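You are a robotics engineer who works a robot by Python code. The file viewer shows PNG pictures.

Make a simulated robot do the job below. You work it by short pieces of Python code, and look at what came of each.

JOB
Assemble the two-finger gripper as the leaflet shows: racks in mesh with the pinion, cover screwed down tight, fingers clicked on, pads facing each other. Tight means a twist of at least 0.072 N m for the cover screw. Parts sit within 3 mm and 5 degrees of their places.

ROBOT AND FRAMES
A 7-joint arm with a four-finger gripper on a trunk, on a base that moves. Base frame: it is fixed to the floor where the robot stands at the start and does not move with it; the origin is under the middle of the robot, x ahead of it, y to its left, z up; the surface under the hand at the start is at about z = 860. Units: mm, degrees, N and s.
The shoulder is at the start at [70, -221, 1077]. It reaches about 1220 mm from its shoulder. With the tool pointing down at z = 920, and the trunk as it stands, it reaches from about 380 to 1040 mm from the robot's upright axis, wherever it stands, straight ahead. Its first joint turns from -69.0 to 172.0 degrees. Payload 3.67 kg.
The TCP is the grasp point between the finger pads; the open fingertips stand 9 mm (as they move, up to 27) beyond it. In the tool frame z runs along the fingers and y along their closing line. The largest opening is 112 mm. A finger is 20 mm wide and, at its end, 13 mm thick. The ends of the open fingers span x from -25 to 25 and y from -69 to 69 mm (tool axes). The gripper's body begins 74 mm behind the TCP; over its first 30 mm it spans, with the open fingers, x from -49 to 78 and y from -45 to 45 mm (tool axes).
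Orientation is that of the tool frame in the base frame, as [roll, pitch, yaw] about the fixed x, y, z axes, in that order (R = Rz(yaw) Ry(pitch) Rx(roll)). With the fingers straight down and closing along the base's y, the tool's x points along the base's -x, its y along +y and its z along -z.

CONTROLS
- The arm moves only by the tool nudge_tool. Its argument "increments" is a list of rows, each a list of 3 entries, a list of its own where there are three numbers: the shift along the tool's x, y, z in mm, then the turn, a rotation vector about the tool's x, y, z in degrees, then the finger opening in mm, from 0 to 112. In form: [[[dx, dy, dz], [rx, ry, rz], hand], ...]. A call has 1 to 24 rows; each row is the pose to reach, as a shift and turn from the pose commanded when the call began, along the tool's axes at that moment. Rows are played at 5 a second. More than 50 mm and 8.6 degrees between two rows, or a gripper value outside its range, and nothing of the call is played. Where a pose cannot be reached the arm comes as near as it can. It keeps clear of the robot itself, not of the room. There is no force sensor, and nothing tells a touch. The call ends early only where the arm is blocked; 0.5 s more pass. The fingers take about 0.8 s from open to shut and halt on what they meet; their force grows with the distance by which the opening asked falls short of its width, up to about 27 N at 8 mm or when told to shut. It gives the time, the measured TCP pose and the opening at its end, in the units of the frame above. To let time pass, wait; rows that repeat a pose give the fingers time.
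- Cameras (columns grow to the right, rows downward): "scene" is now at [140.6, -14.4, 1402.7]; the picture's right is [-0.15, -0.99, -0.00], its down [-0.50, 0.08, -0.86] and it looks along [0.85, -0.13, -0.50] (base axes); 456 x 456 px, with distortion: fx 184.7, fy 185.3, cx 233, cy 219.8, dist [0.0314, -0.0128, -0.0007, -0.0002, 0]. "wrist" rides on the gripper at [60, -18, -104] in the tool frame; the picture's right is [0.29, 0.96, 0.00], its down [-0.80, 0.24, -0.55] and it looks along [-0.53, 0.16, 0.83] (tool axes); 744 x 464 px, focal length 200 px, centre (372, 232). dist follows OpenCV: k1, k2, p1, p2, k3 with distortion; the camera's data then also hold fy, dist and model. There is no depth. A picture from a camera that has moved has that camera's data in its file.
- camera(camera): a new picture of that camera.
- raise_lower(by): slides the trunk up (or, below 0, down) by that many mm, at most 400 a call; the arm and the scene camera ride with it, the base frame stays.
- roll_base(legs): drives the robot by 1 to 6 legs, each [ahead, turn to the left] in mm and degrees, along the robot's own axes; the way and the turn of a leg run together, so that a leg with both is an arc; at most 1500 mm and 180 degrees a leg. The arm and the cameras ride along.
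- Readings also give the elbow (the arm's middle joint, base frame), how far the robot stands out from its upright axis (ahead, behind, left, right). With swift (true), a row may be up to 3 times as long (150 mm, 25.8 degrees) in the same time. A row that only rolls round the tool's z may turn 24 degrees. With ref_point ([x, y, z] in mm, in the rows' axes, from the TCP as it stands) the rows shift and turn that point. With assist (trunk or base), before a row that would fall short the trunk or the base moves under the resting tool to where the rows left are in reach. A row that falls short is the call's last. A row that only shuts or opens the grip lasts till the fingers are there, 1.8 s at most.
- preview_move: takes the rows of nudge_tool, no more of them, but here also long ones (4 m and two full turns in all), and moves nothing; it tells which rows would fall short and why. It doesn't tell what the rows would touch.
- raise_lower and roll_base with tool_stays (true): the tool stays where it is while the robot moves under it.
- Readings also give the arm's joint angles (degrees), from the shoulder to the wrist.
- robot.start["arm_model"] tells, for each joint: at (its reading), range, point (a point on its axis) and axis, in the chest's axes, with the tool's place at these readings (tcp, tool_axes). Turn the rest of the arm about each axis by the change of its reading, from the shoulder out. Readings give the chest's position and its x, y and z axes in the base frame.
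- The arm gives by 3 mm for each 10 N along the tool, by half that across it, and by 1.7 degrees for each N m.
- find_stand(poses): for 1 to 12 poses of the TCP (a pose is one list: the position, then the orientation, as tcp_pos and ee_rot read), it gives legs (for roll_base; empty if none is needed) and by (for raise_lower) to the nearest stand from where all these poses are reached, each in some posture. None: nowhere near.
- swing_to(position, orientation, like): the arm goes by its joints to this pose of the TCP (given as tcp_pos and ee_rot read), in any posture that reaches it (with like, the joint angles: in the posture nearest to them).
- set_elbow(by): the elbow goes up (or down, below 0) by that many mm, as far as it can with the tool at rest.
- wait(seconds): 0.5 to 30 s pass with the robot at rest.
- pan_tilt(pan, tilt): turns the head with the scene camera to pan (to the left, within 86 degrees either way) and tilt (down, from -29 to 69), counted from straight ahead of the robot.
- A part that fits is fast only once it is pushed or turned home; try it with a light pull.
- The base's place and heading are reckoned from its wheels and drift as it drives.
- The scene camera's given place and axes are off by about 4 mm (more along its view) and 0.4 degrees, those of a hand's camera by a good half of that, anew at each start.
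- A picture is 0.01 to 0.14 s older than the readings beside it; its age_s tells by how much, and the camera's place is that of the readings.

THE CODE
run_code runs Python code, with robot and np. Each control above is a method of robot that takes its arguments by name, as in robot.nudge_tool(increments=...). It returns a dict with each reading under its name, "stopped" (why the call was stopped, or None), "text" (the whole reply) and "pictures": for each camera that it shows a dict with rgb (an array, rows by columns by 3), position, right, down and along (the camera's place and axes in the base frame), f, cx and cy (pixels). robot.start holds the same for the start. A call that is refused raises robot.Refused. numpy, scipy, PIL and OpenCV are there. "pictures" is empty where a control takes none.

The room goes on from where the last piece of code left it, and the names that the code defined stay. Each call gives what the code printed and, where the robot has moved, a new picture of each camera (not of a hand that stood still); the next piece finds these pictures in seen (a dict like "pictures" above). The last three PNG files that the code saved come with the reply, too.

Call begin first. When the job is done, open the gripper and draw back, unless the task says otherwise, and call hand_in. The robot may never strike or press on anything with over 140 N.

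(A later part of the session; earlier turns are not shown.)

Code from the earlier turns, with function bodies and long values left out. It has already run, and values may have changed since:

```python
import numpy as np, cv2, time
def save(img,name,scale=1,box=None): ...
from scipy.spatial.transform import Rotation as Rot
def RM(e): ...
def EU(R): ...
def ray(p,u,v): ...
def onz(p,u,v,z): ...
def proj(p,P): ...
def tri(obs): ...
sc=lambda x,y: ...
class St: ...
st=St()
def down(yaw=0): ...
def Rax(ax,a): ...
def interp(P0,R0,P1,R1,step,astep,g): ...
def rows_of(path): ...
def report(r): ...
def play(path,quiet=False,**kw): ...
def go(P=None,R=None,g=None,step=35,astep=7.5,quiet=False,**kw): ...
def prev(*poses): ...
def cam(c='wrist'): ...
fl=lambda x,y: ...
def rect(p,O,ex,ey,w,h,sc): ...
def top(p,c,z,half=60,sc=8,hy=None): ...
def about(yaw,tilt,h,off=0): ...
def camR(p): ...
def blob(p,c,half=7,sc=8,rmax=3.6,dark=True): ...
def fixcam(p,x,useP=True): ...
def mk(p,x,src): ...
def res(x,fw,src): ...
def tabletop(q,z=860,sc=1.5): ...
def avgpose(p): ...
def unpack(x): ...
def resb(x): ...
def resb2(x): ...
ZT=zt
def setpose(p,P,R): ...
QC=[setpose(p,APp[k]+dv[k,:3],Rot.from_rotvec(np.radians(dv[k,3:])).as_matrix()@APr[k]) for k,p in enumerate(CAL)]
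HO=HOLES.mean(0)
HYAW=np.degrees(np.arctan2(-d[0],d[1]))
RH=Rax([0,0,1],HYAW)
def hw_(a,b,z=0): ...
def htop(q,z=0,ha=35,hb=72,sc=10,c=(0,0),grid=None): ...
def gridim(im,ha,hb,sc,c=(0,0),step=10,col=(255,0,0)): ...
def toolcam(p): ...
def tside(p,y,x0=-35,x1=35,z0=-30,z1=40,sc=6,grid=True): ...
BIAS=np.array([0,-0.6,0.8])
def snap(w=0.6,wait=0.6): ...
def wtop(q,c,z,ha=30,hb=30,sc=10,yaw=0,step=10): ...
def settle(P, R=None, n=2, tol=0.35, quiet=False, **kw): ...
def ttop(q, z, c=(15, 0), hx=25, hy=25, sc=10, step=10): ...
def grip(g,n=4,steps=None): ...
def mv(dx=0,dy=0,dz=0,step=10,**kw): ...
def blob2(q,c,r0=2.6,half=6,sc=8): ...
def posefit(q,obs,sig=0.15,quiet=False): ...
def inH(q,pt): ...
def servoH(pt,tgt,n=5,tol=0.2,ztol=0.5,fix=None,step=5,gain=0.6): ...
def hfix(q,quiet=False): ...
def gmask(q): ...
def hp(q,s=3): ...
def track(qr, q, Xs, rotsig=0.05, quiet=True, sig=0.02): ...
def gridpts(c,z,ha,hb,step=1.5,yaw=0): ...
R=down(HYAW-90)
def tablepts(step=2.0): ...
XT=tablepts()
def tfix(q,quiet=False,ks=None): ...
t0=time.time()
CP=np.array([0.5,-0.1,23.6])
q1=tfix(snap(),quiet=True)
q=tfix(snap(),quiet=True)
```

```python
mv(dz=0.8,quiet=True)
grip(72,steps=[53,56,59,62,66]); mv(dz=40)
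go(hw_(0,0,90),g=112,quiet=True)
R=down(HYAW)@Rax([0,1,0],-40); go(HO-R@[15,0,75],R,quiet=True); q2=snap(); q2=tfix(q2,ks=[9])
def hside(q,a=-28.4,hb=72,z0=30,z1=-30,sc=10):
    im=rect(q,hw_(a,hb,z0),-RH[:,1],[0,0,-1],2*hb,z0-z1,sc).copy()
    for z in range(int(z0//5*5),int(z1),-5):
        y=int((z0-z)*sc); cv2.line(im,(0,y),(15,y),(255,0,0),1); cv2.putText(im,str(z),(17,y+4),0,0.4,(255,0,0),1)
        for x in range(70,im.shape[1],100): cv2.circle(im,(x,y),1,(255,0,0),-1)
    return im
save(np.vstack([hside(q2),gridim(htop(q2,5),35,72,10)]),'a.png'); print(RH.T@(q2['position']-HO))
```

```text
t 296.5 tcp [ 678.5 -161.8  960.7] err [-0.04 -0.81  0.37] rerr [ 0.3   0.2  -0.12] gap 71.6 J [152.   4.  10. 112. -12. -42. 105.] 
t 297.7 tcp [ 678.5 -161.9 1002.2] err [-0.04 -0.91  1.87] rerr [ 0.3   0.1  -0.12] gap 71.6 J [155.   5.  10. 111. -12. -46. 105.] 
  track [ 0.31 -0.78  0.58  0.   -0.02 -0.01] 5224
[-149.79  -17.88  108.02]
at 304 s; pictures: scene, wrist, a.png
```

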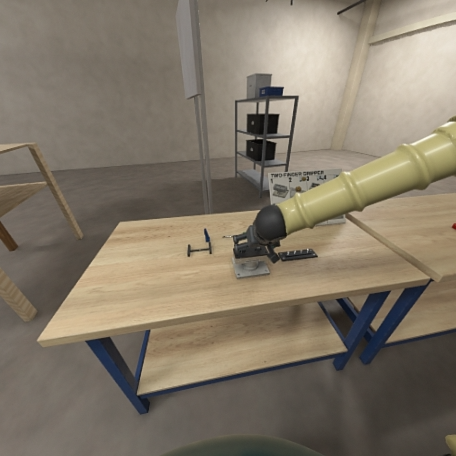

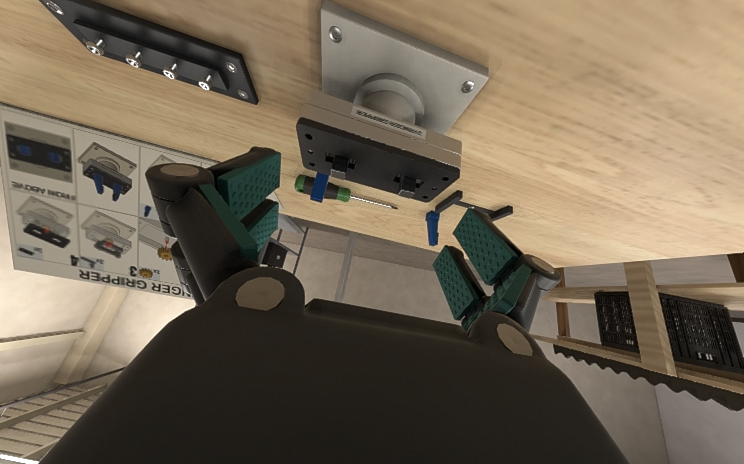

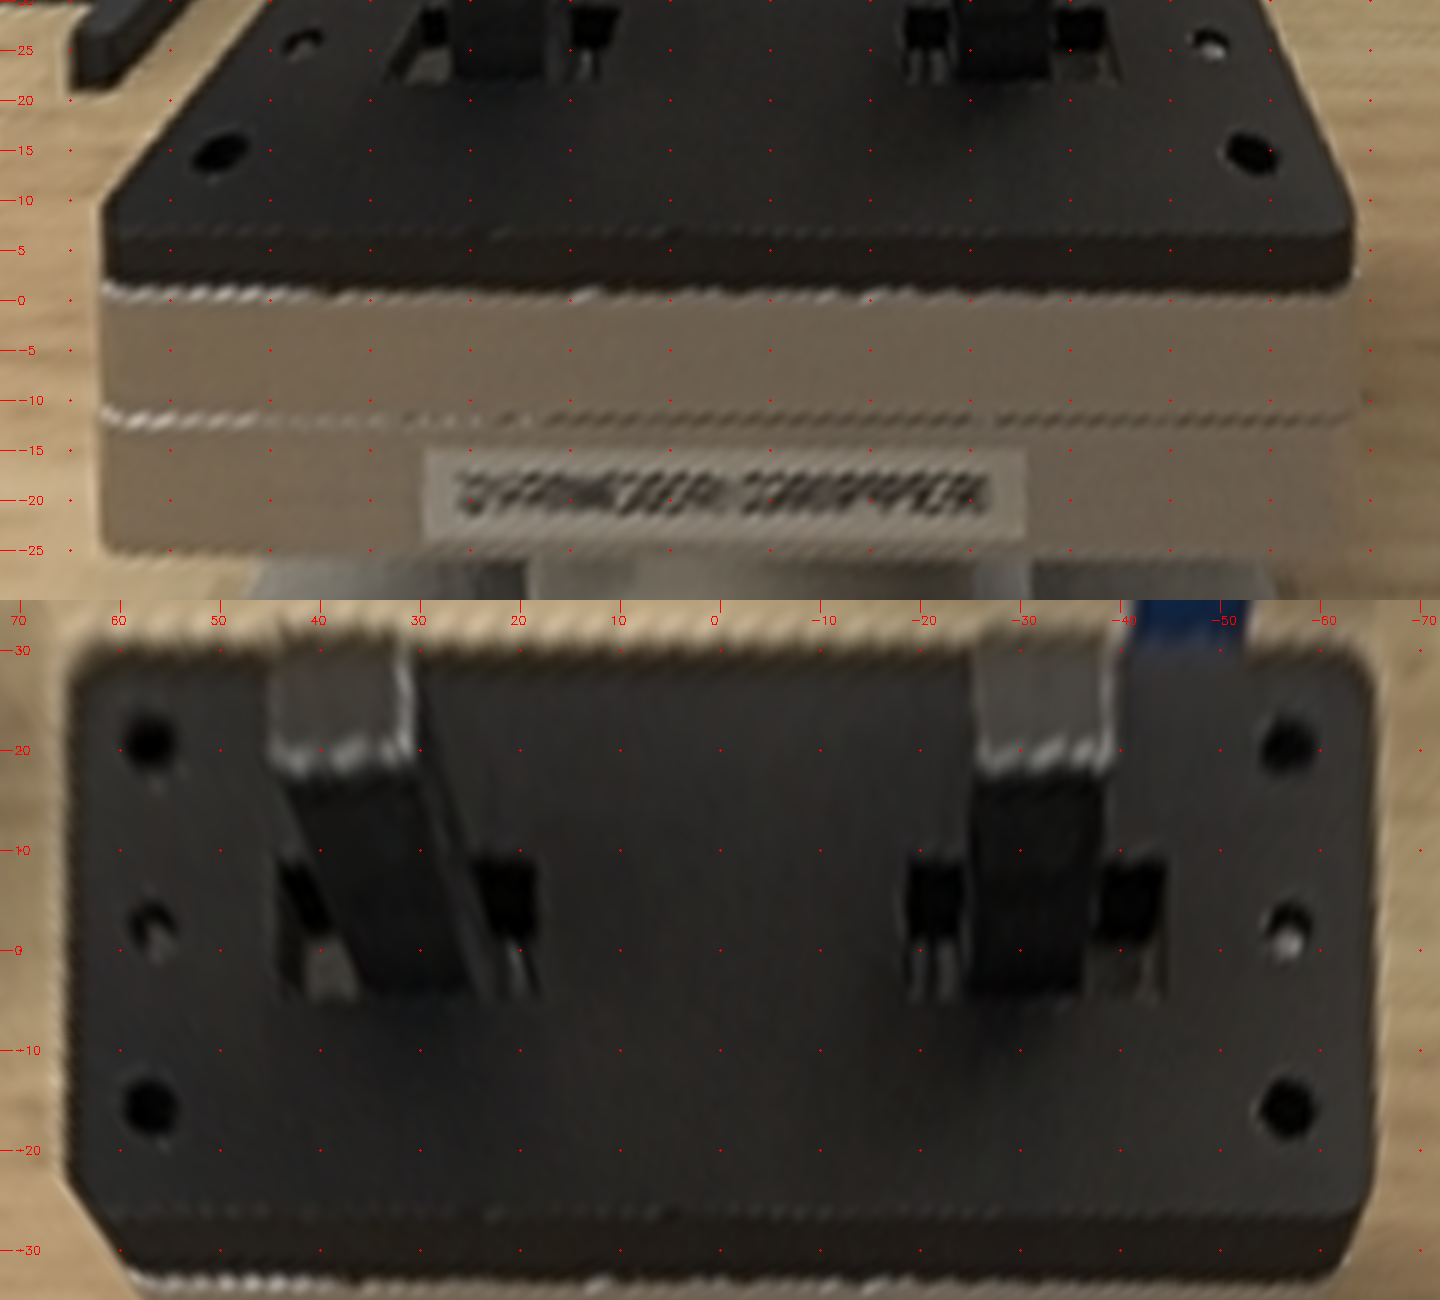

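```python
R=down(HYAW); go(hw_(0,0,80),R,g=0,quiet=True)
go(hw_(0,0,36)-BIAS,step=8,quiet=True); q=tfix(snap(),quiet=True); print(inH(q,[0,0,0]))
for dz in (-2,-1.5,-1.5,-1.5,-1.5,-1.5):
    mv(dz=dz,step=1,quiet=True); q=tfix(snap(),quiet=True); print('cmd',(st.P+BIAS-HO)[2].round(2),inH(q,[0,0,0]),q['g'])
mv(dz=20,quiet=True)
go(hw_(0,0,90),g=112,quiet=True)
R=down(HYAW)@Rax([0,1,0],-40); go(HO-R@[15,0,75],R,quiet=True); q3=snap(); q3=tfix(q3,ks=[9])
save(np.vstack([hside(q2),hside(q3)]),'a.png')
```

```text
[-0.1   0.25 35.3 ]
cmd 34.0 [ 0.06 -0.12 34.03] 0.0
cmd 32.5 [-0.13  0.53 32.19] 0.0
cmd 31.0 [ 0.12  0.07 30.98] 0.0
cmd 29.5 [ 0.11  0.11 30.93] 0.0
cmd 28.0 [ 0.12  0.04 30.84] 0.0
cmd 26.5 [ 0.09  0.03 30.84] 0.0
  track [ 0.13 -0.13  0.35  0.   -0.02 -0.  ] 5287
at 319 s; pictures: scene, wrist, a.png
```

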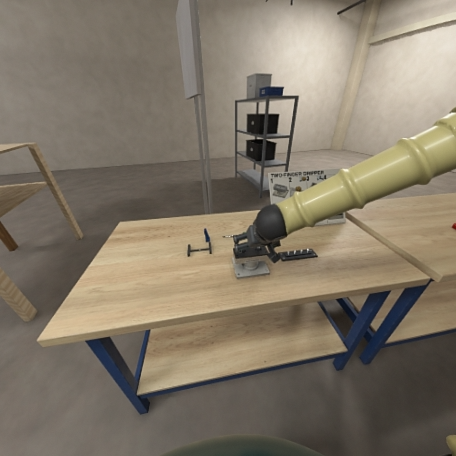

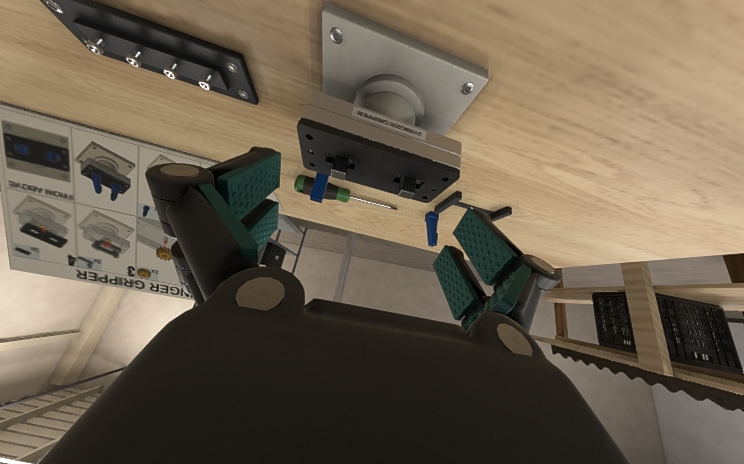

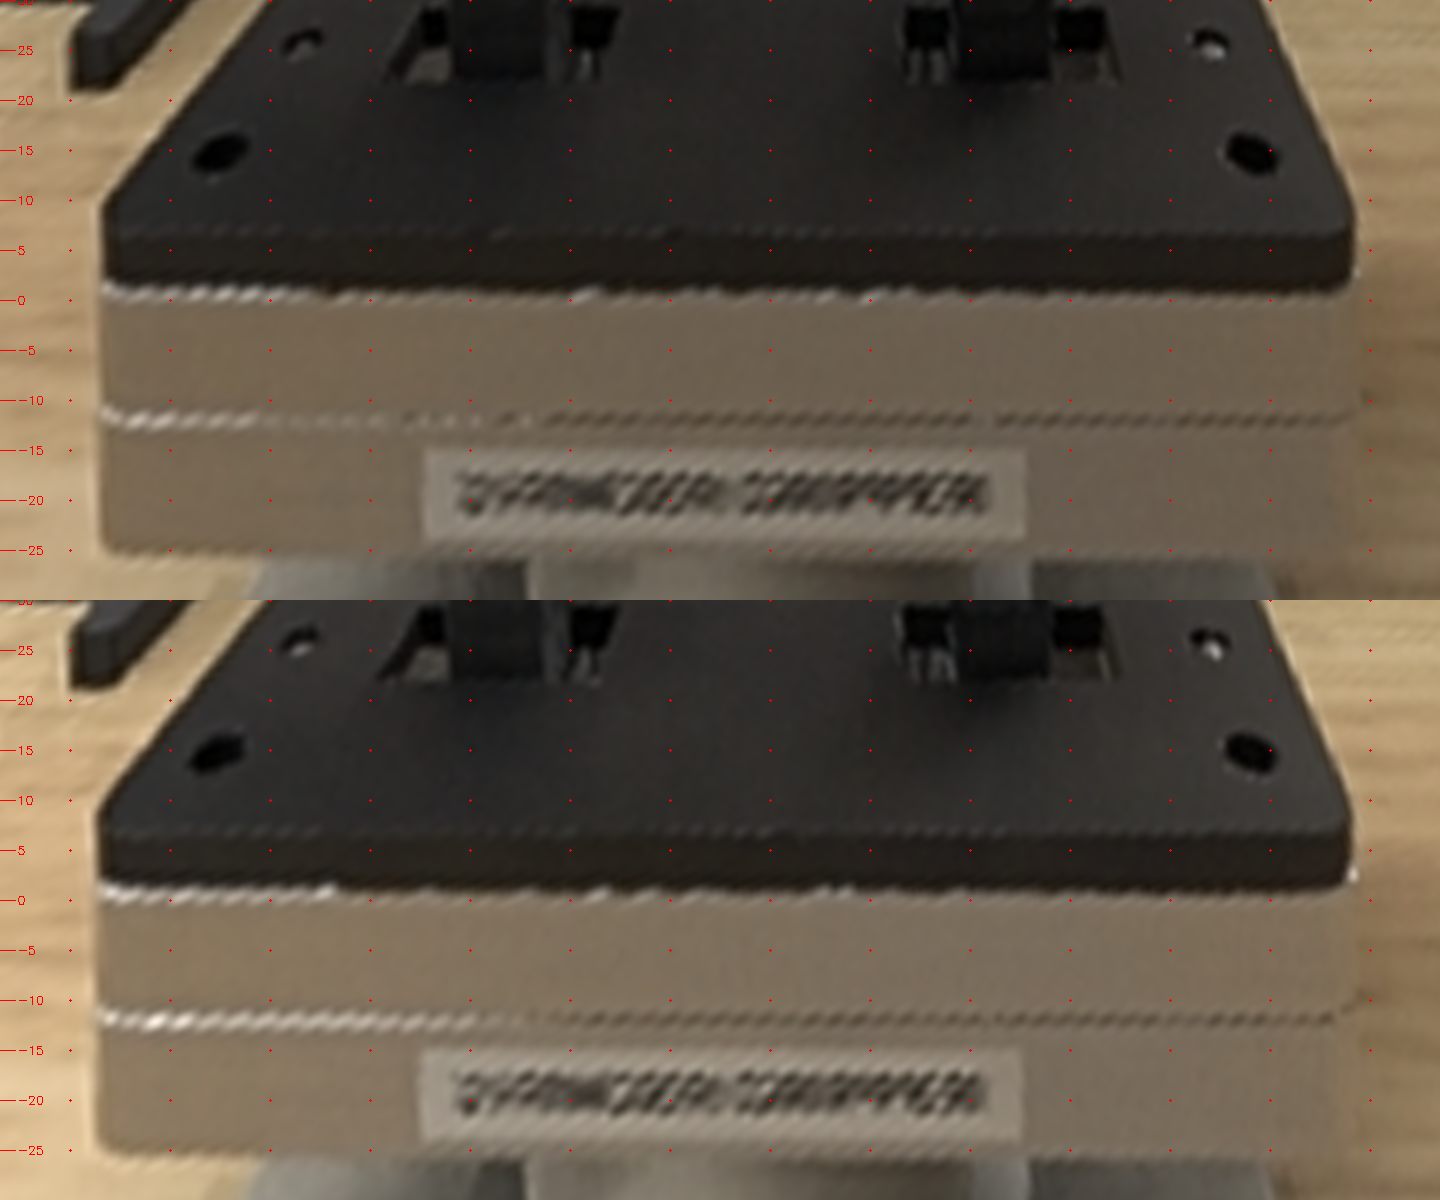

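```python
SV=[]
SC=np.array([713,-385,885.])
go([640,-300,1020],down(0),quiet=True)
go(SC-down(0)@[55,0,35],quiet=True); SV.append(snap())
go(SC-down(0)@[0,0,35],quiet=True); SV.append(snap())
R=down(0)@Rax([0,1,0],-45); go(SC+[0,0,30]-R@[30,0,45],R,quiet=True); SV.append(snap())
save(np.vstack([wtop(q,SC,888,18,65,12) for q in SV[:2]]),'a.png')
def wside(q,c,yaw=0,hb=65,z0=30,z1=-30,sc=12):
    Ry=Rax([0,0,1],yaw)
    im=rect(q,np.array(c,float)+Ry@[0,hb,z0],-Ry[:,1],[0,0,-1],2*hb,z0-z1,sc).copy()
    for z in range(int(z0//5*5),int(z1),-5):
        y=int((z0-z)*sc); cv2.putText(im,str(z),(2,y+4),0,0.4,(255,0,0),1)
        for b in np.arange(-hb//5*5+5,hb,5): cv2.circle(im,(int((hb-b)*sc),y),1,(255,0,0),-1)
    for b in np.arange(-hb//10*10+10,hb,10): cv2.putText(im,'%g'%b,(int((hb-b)*sc)-8,12),0,0.4,(255,0,0),1)
    return im
save(wside(SV[2],[713,-385,ZT],z0=45,z1=-5),'b.png'); print([q['position'] for q in SV])
```

```text
[array([ 706.84, -402.51, 1023.76]), array([ 650.94, -403.26, 1024.06]), array([ 586.45, -403.69,  998.2 ])]
at 327 s; pictures: scene, wrist, a.png, b.png
```

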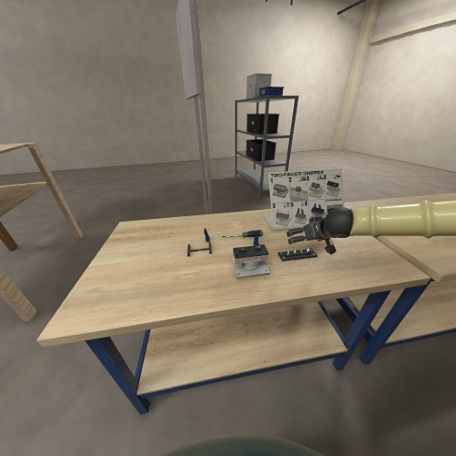

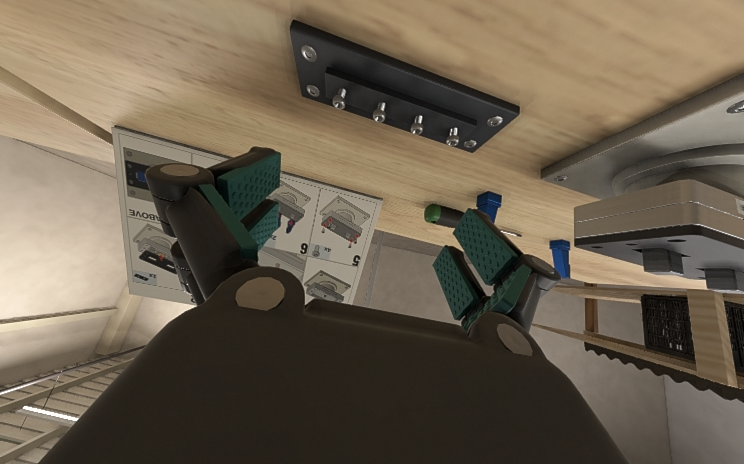

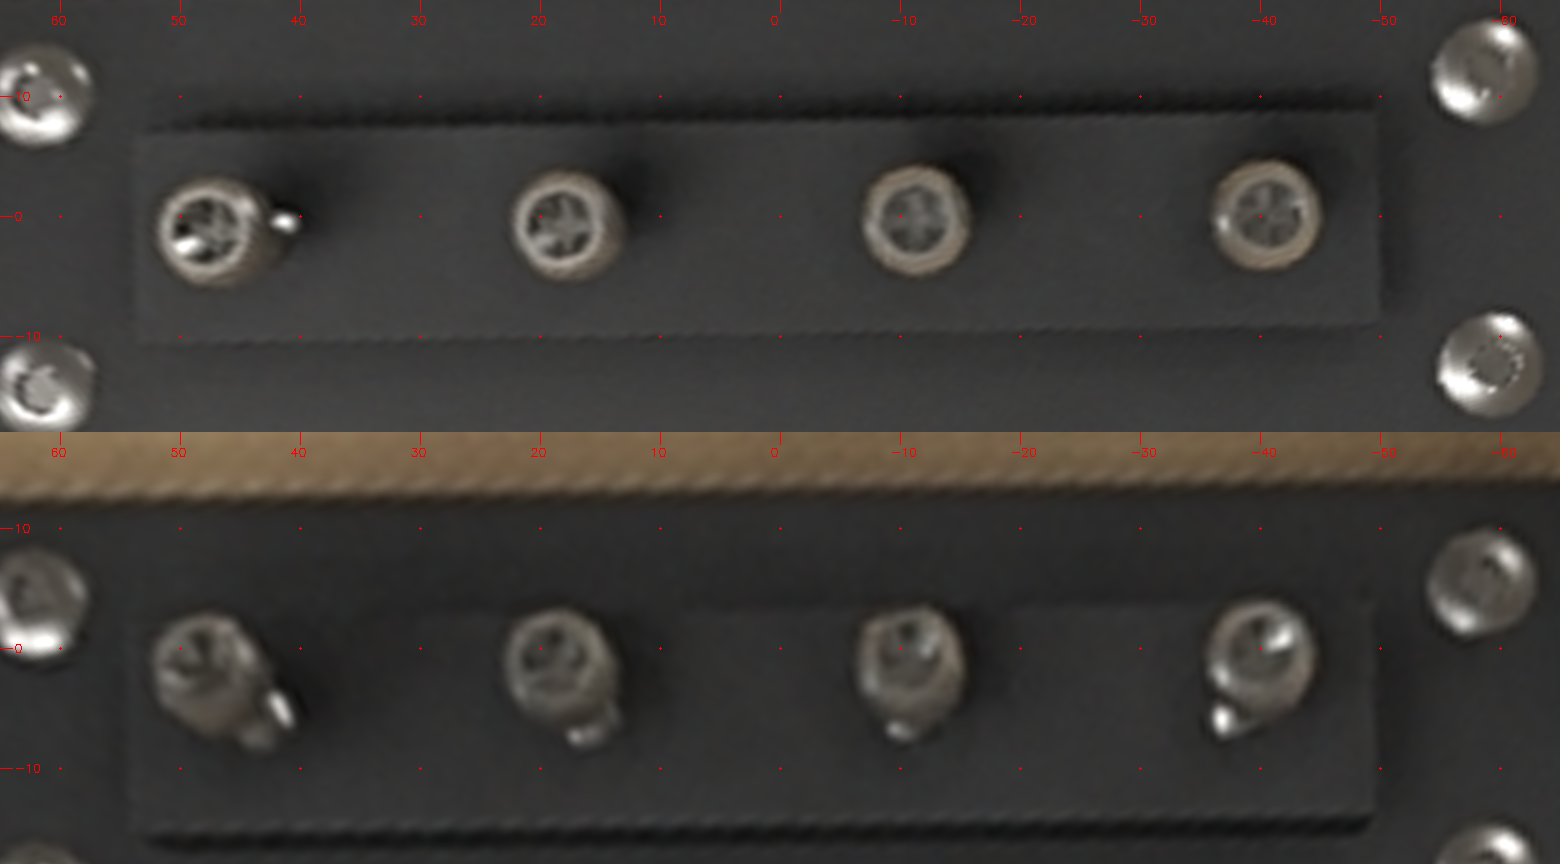

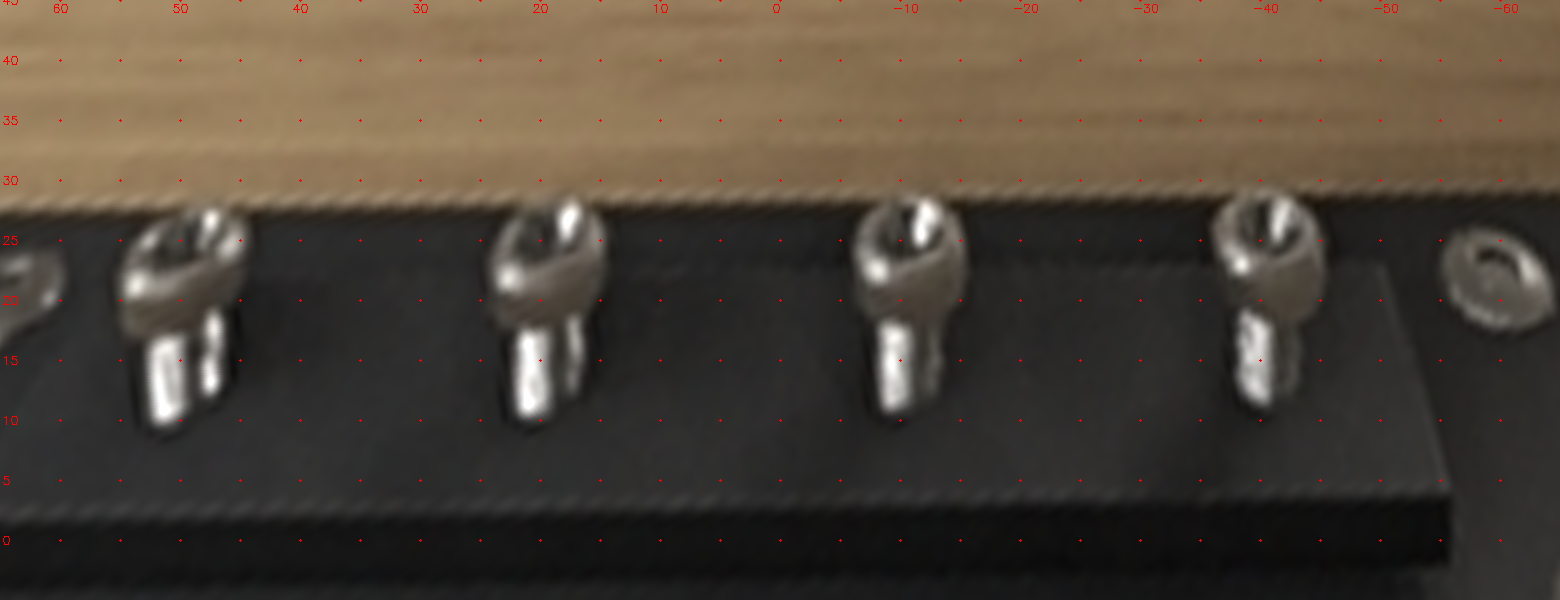

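```python
SCR=np.array([[711.96,-336.4,886.4],[712.3,-366.3,886.4],[712.7,-396.3,886.4],[713.2,-425.9,886.4]])
R=down(HYAW)
go(SCR[0]-R@[15,0,80],R,g=19,quiet=True)
q=settle(SCR[0]-R@[15,0,32],step=10,n=1); zz=q['TP'][2]-SCR[0][2]
a=ttop(q,zz,hx=15,hy=15,sc=20,step=5)
save(a,'a.png'); print(zz)
```

```text
at [ 726.94 -335.87  918.86] err [-0.02  0.29  0.46] cmd [ 727.03 -335.36  918.08] g 18.7
32.45801977960684
at 332 s; pictures: scene, wrist, a.png
```

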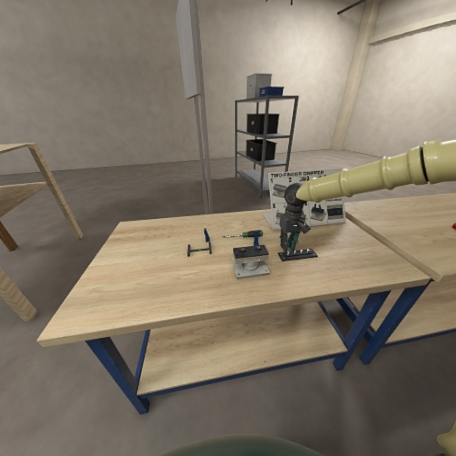

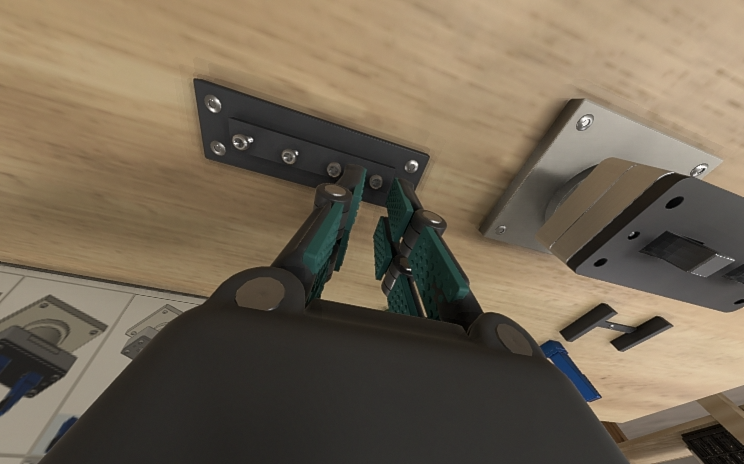

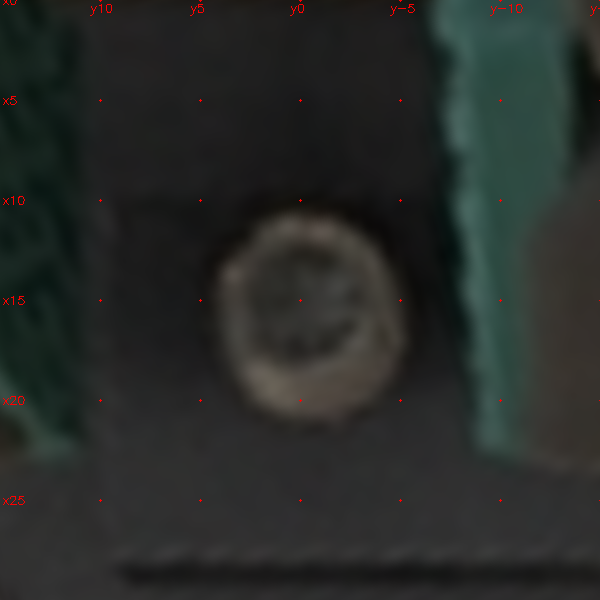

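```python
mv(dz=20.3-zz,step=4,quiet=True); q0=snap(); print(q0['TP'][2]-SCR[0][2])
grip(1,steps=[16,13,11,9,7,4]); q1=snap(); z1=q1['TP'][2]-SCR[0][2]; print(z1)
mv(dz=3,step=1); q2=snap(); mv(dz=22,step=3); q3=snap()
save(np.hstack([ttop(x,z1,hx=15,hy=10,sc=18,step=5) for x in (q0,q1,q2,q3)]),'a.png')
```

```text
20.033925727902556
t 340.6 tcp [ 727.1 -336.1  907. ] err [ 0.07 -0.74  1.08] rerr [0.2  0.1  0.08] gap 9.1 J [138.  42.  27. 105. -59. -60.  34.] 
20.270740793069535
t 342.2 tcp [ 726.7 -337.   909.5] err [-0.33 -1.64  0.58] rerr [ 0.3   0.   -0.02] gap 9.1 J [138.  42.  27. 105. -59. -60.  34.] 
t 344.9 tcp [ 727.9 -337.4  930.7] err [ 0.87 -2.04 -0.22] rerr [0.2  0.   0.08] gap 9.1 J [140.  42.  28. 104. -58. -62.  34.]
at 345 s; pictures: scene, wrist, a.png
```

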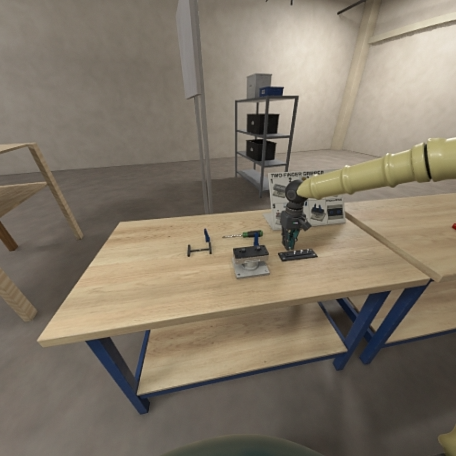

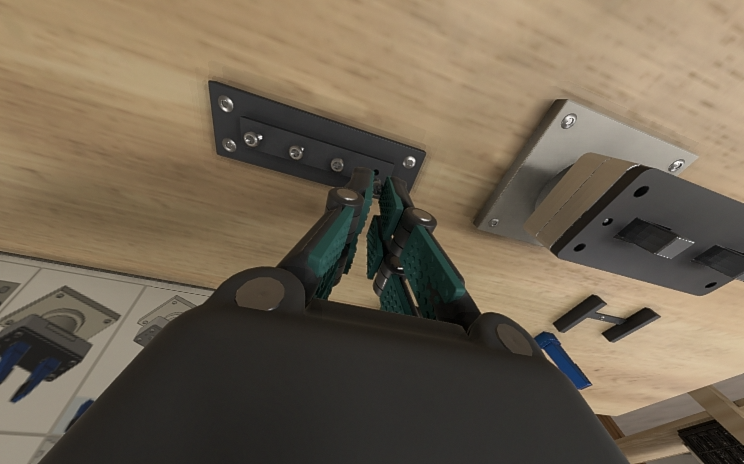

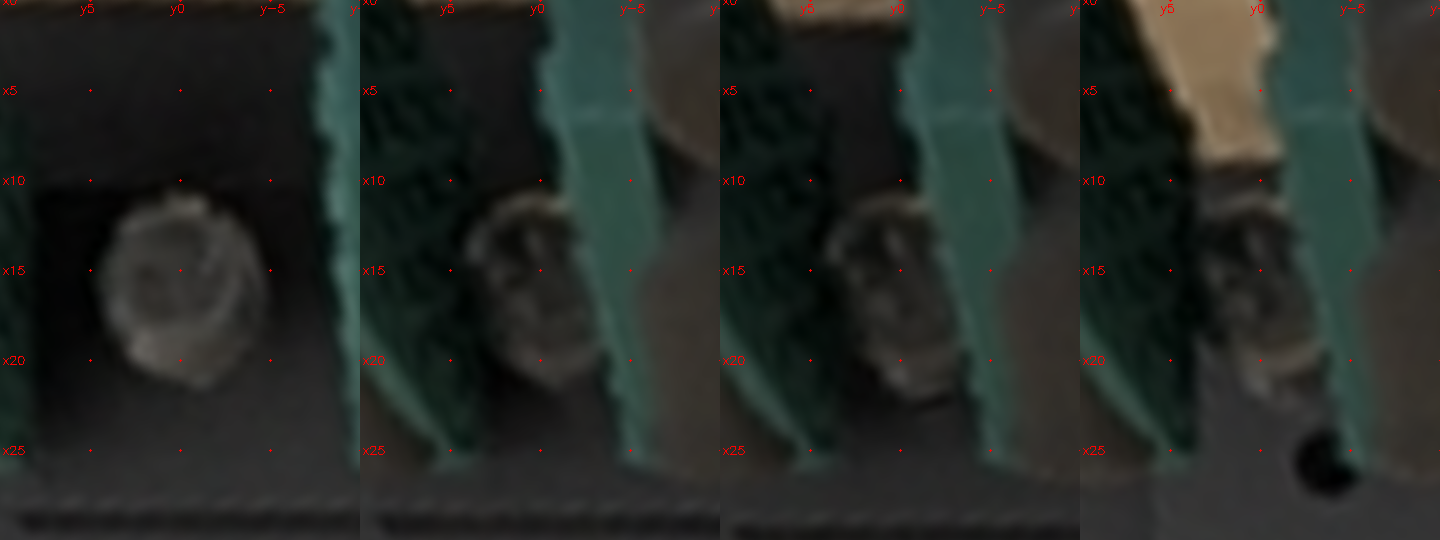

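```python
go([640,-330,990],step=25,quiet=True); q=snap()
def gam(im,g=0.6): return (255*(im/255.)**g).astype(np.uint8)
save(np.hstack([gam(ttop(q,z,hx=12,hy=10,sc=24,step=5)) for z in (20.3,36)]),'a.png')
```

```text
at 347 s; pictures: scene, wrist, a.png
```

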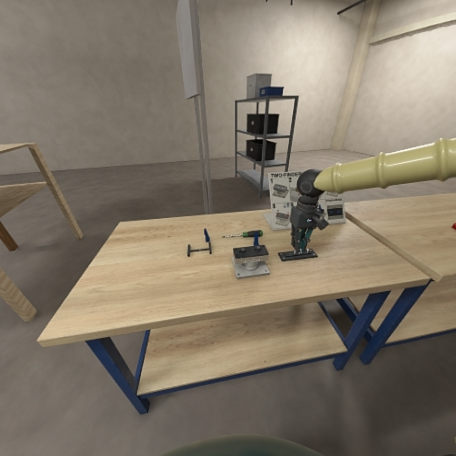

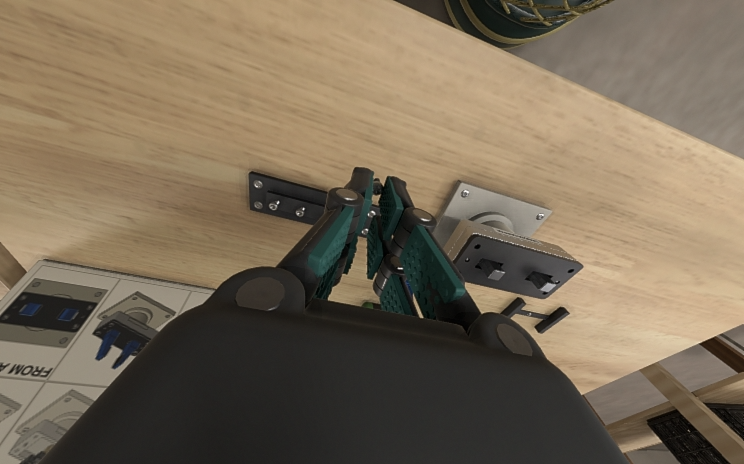

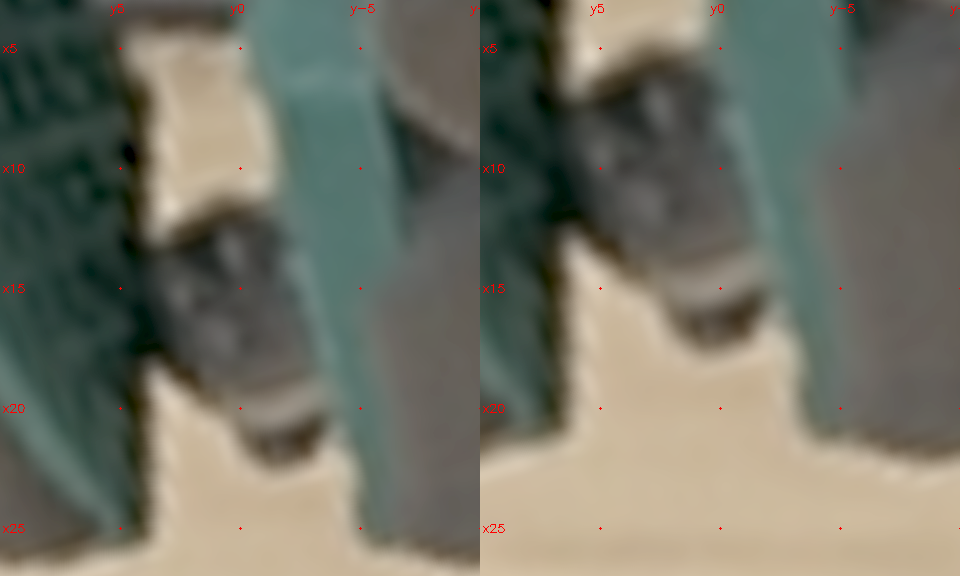

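```python
TIP=np.array([15.1,0.1,36.3]); R=down(-25)
go(hw_(-18,-56,40)-R@TIP,R,step=20,quiet=True)
go(hw_(-18,-56,14)-R@TIP-BIAS,step=6,quiet=True)
q=tfix(snap()); print(inH(q,TIP))
save(gam(gridim(htop(q,6.1),35,72,10)),'a.png')
```

```text
track [-0.34  0.1  -0.94 -0.    0.02 -0.02] 5145
  track [-0.29 -0.24 -0.99  0.    0.02 -0.02] 4519
[-18.43 -56.32  12.65]
at 351 s; pictures: scene, wrist, a.png
```

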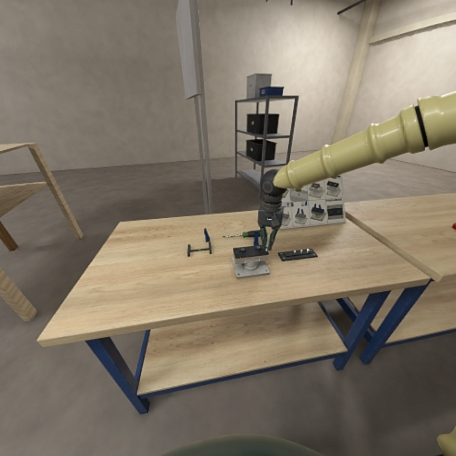

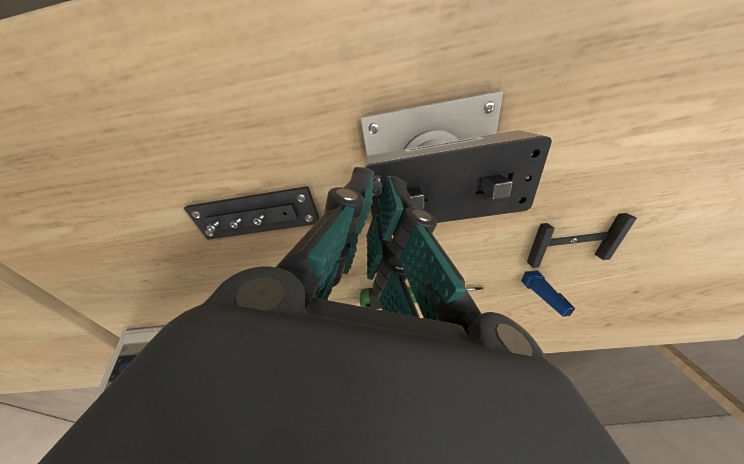

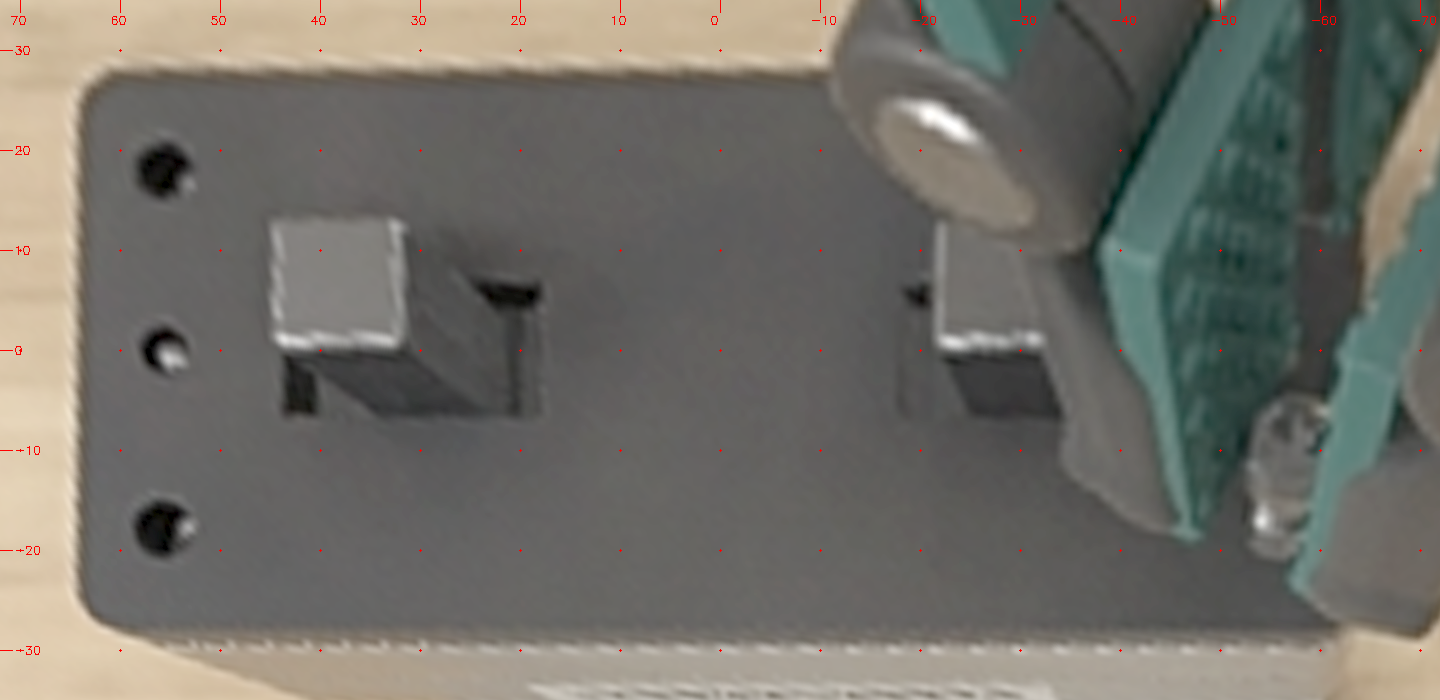

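```python
q=servoH(TIP,[-17.9,-56.1,7.5],fix=tfix,tol=0.3,n=4)
qs=[q]
for dz in (-3,-2,-2,-1.5,-1.5):
    mv(dz=dz,step=1,quiet=True); q=tfix(snap(),quiet=True); qs.append(q)
    print('cmd',(RH.T@(st.P+BIAS+st.R@TIP-HO)),inH(q,TIP),q['g'])
save(np.hstack([gam(ttop(x,20.3,hx=12,hy=7,sc=18,step=5)) for x in qs]),'a.png')
```

```text
-> [-17.92 -56.11   7.8 ]
cmd [-17.74 -55.84   5.75] [-17.38 -56.     5.88] 9.1
cmd [-17.74 -55.84   3.75] [-17.9  -55.7    2.76] 9.1
cmd [-17.74 -55.84   1.75] [-17.52 -56.55   0.9 ] 9.1
cmd [-17.74 -55.84   0.25] [-18.13 -55.89  -0.08] 9.1
cmd [-17.74 -55.84  -1.25] [-17.76 -56.57  -1.67] 9.1
at 360 s; pictures: scene, wrist, a.png
```

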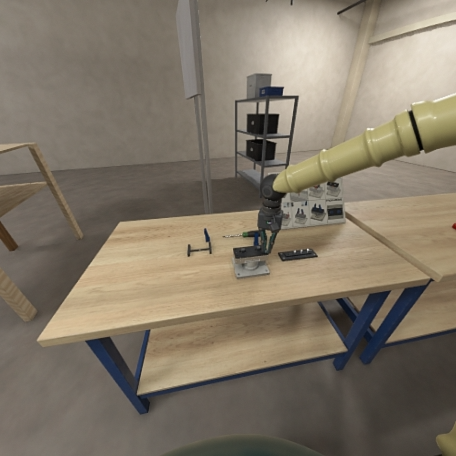

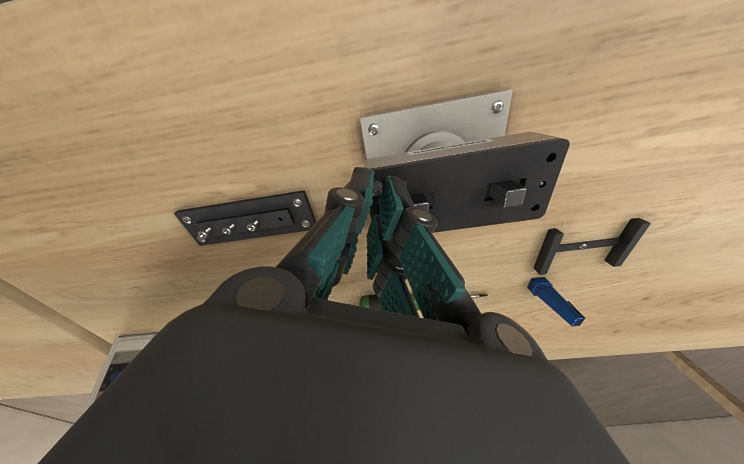

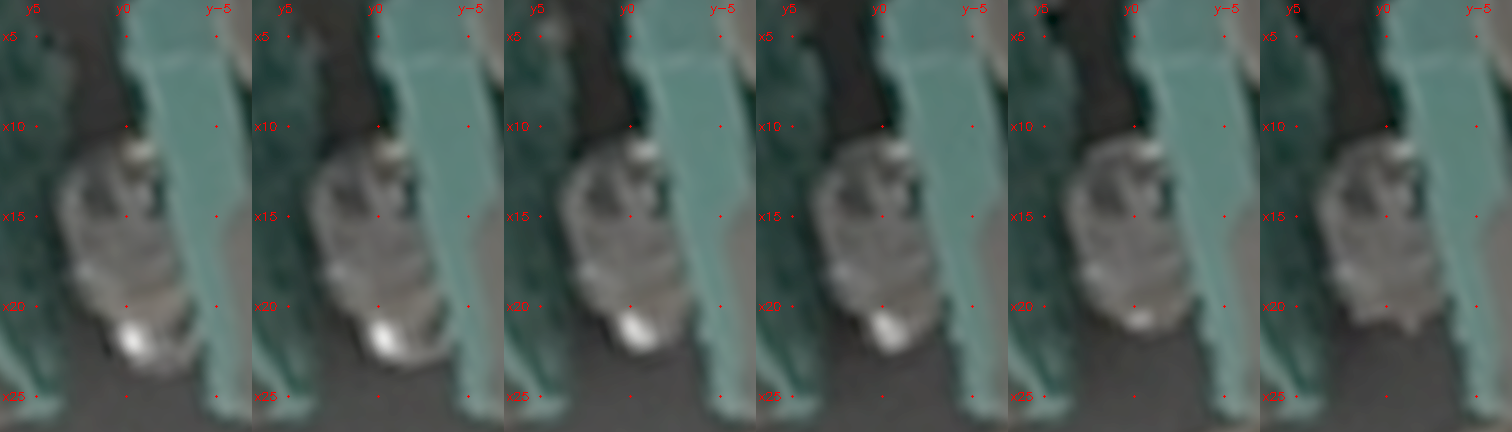

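```python
qs=[q]
for dz in (-1,-1,-1):
    mv(dz=dz,step=1,quiet=True); q=tfix(snap(),quiet=True); qs.append(q)
    print('cmd',(RH.T@(st.P+BIAS+st.R@TIP-HO)),inH(q,TIP),q['g'])
save(np.hstack([gam(ttop(x,20.3,hx=12,hy=7,sc=18,step=5)) for x in qs]),'a.png')
```

```text
cmd [-17.74 -55.84  -2.25] [-17.53 -56.18  -3.37] 9.1
cmd [-17.74 -55.84  -3.25] [-17.61 -55.85  -4.83] 9.1
cmd [-17.74 -55.84  -4.25] [-17.61 -55.84  -4.85] 9.1
at 363 s; pictures: scene, wrist, a.png
```

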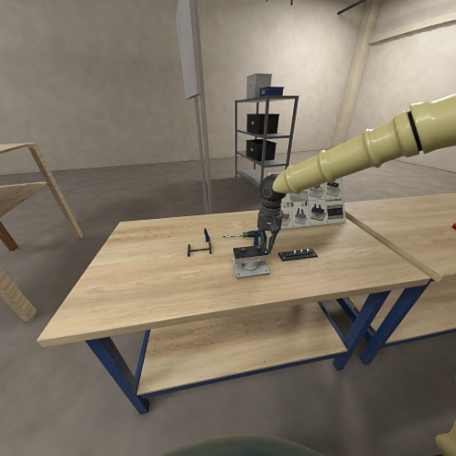

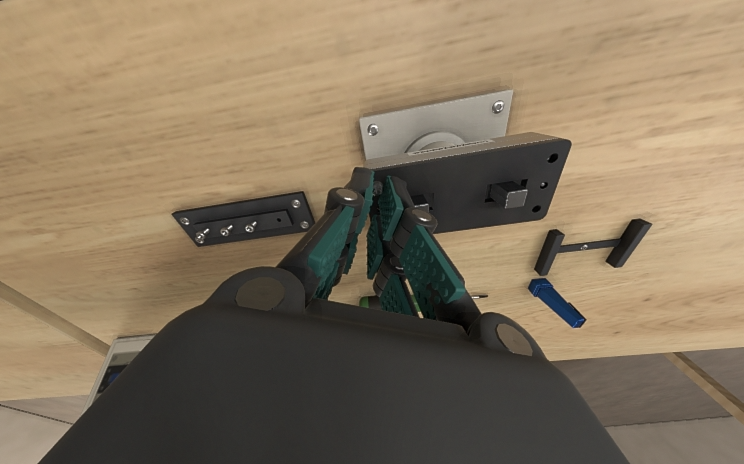

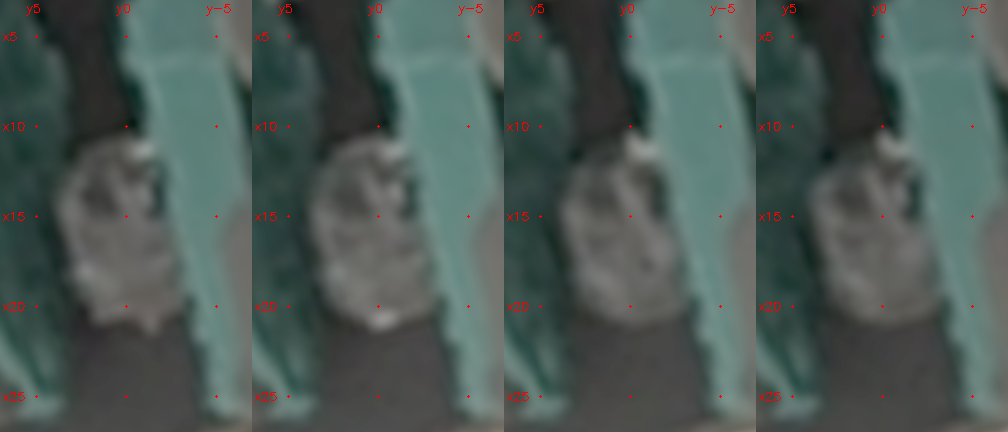

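```python
grip(18,steps=[5,8,11,14]); mv(dz=35)
go(hw_(0,-40,90),g=112,quiet=True)
R=down(HYAW)@Rax([0,1,0],-55); go(hw_(-18,-45,15)-R@[30,0,55],R,quiet=True); q3=snap(); q3=tfix(q3,ks=[9]); print(RH.T@(q3['position']-HO))
save(gam(wside(q3,hw_(-18,-56,0),HYAW,hb=30,z0=25,z1=-10,sc=22)),'a.png')
```

```text
t 364.8 tcp [ 675.5 -224.4  969.9] err [-0.09 -1.07  1.97] rerr [ 0.22  0.01 -0.1 ] gap 18.1 J [146.  32.  28. 113. -51. -57.  68.] 
t 365.9 tcp [ 674.9 -226.9 1003.5] err [-0.69 -3.57  0.57] rerr [ 0.22  0.01 -0.1 ] gap 18.5 J [148.  33.  29. 112. -49. -61.  66.] 
  track [-6.58  3.78  7.39 -0.02 -0.03  0.02] 4103
[-172.29  -59.19   88.33]
at 371 s; pictures: scene, wrist, a.png
```

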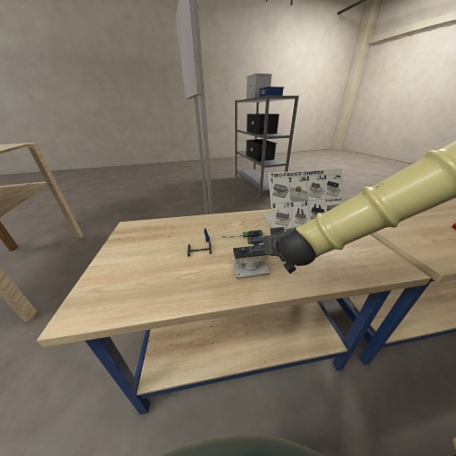

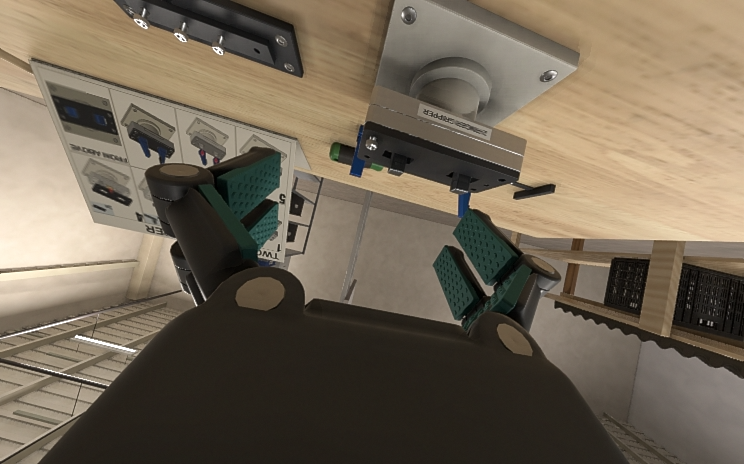

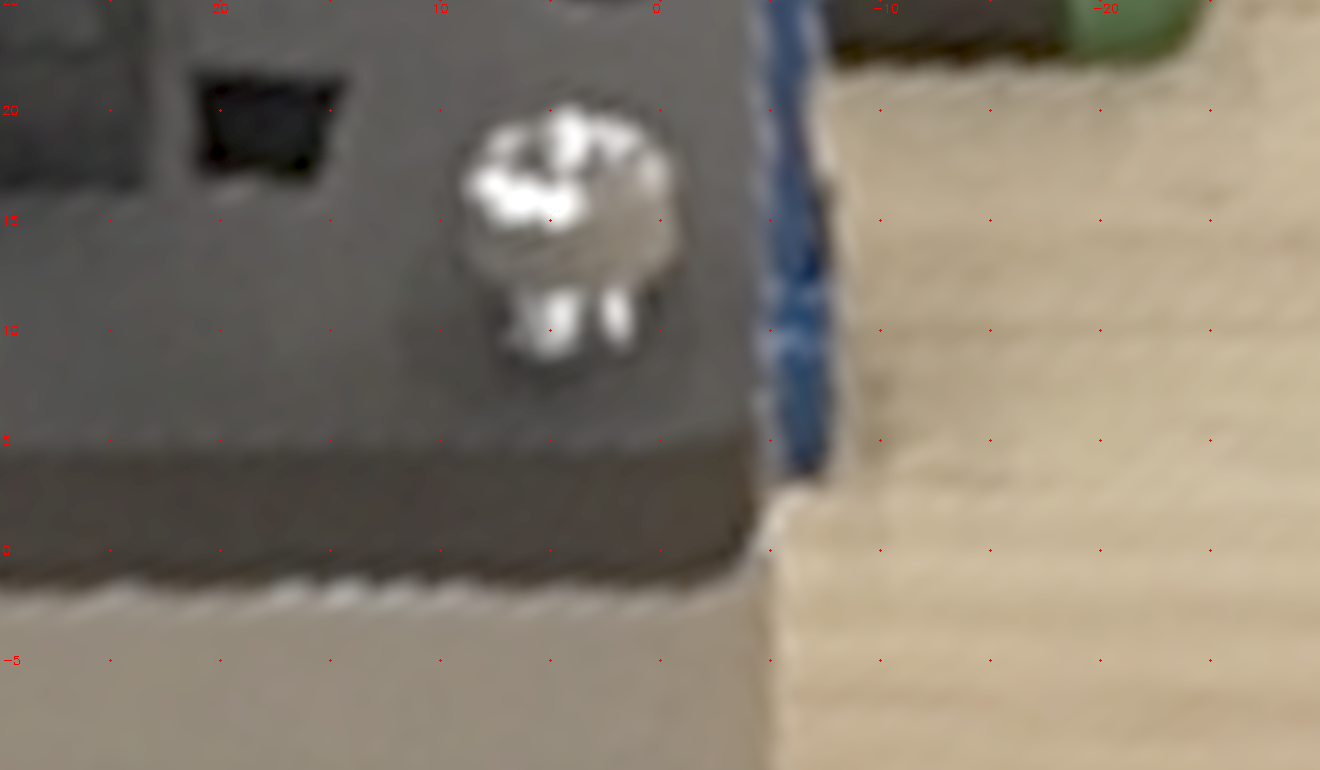

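```python
q3=snap(); print(RH.T@(q3['position']-HO))
save(gam(wside(q3,hw_(-18,-56,0),HYAW,hb=30,z0=25,z1=-10,sc=22)),'a.png')
```

```text
[-165.77  -63.18   80.95]
at 371 s; pictures: scene, wrist, a.png
```

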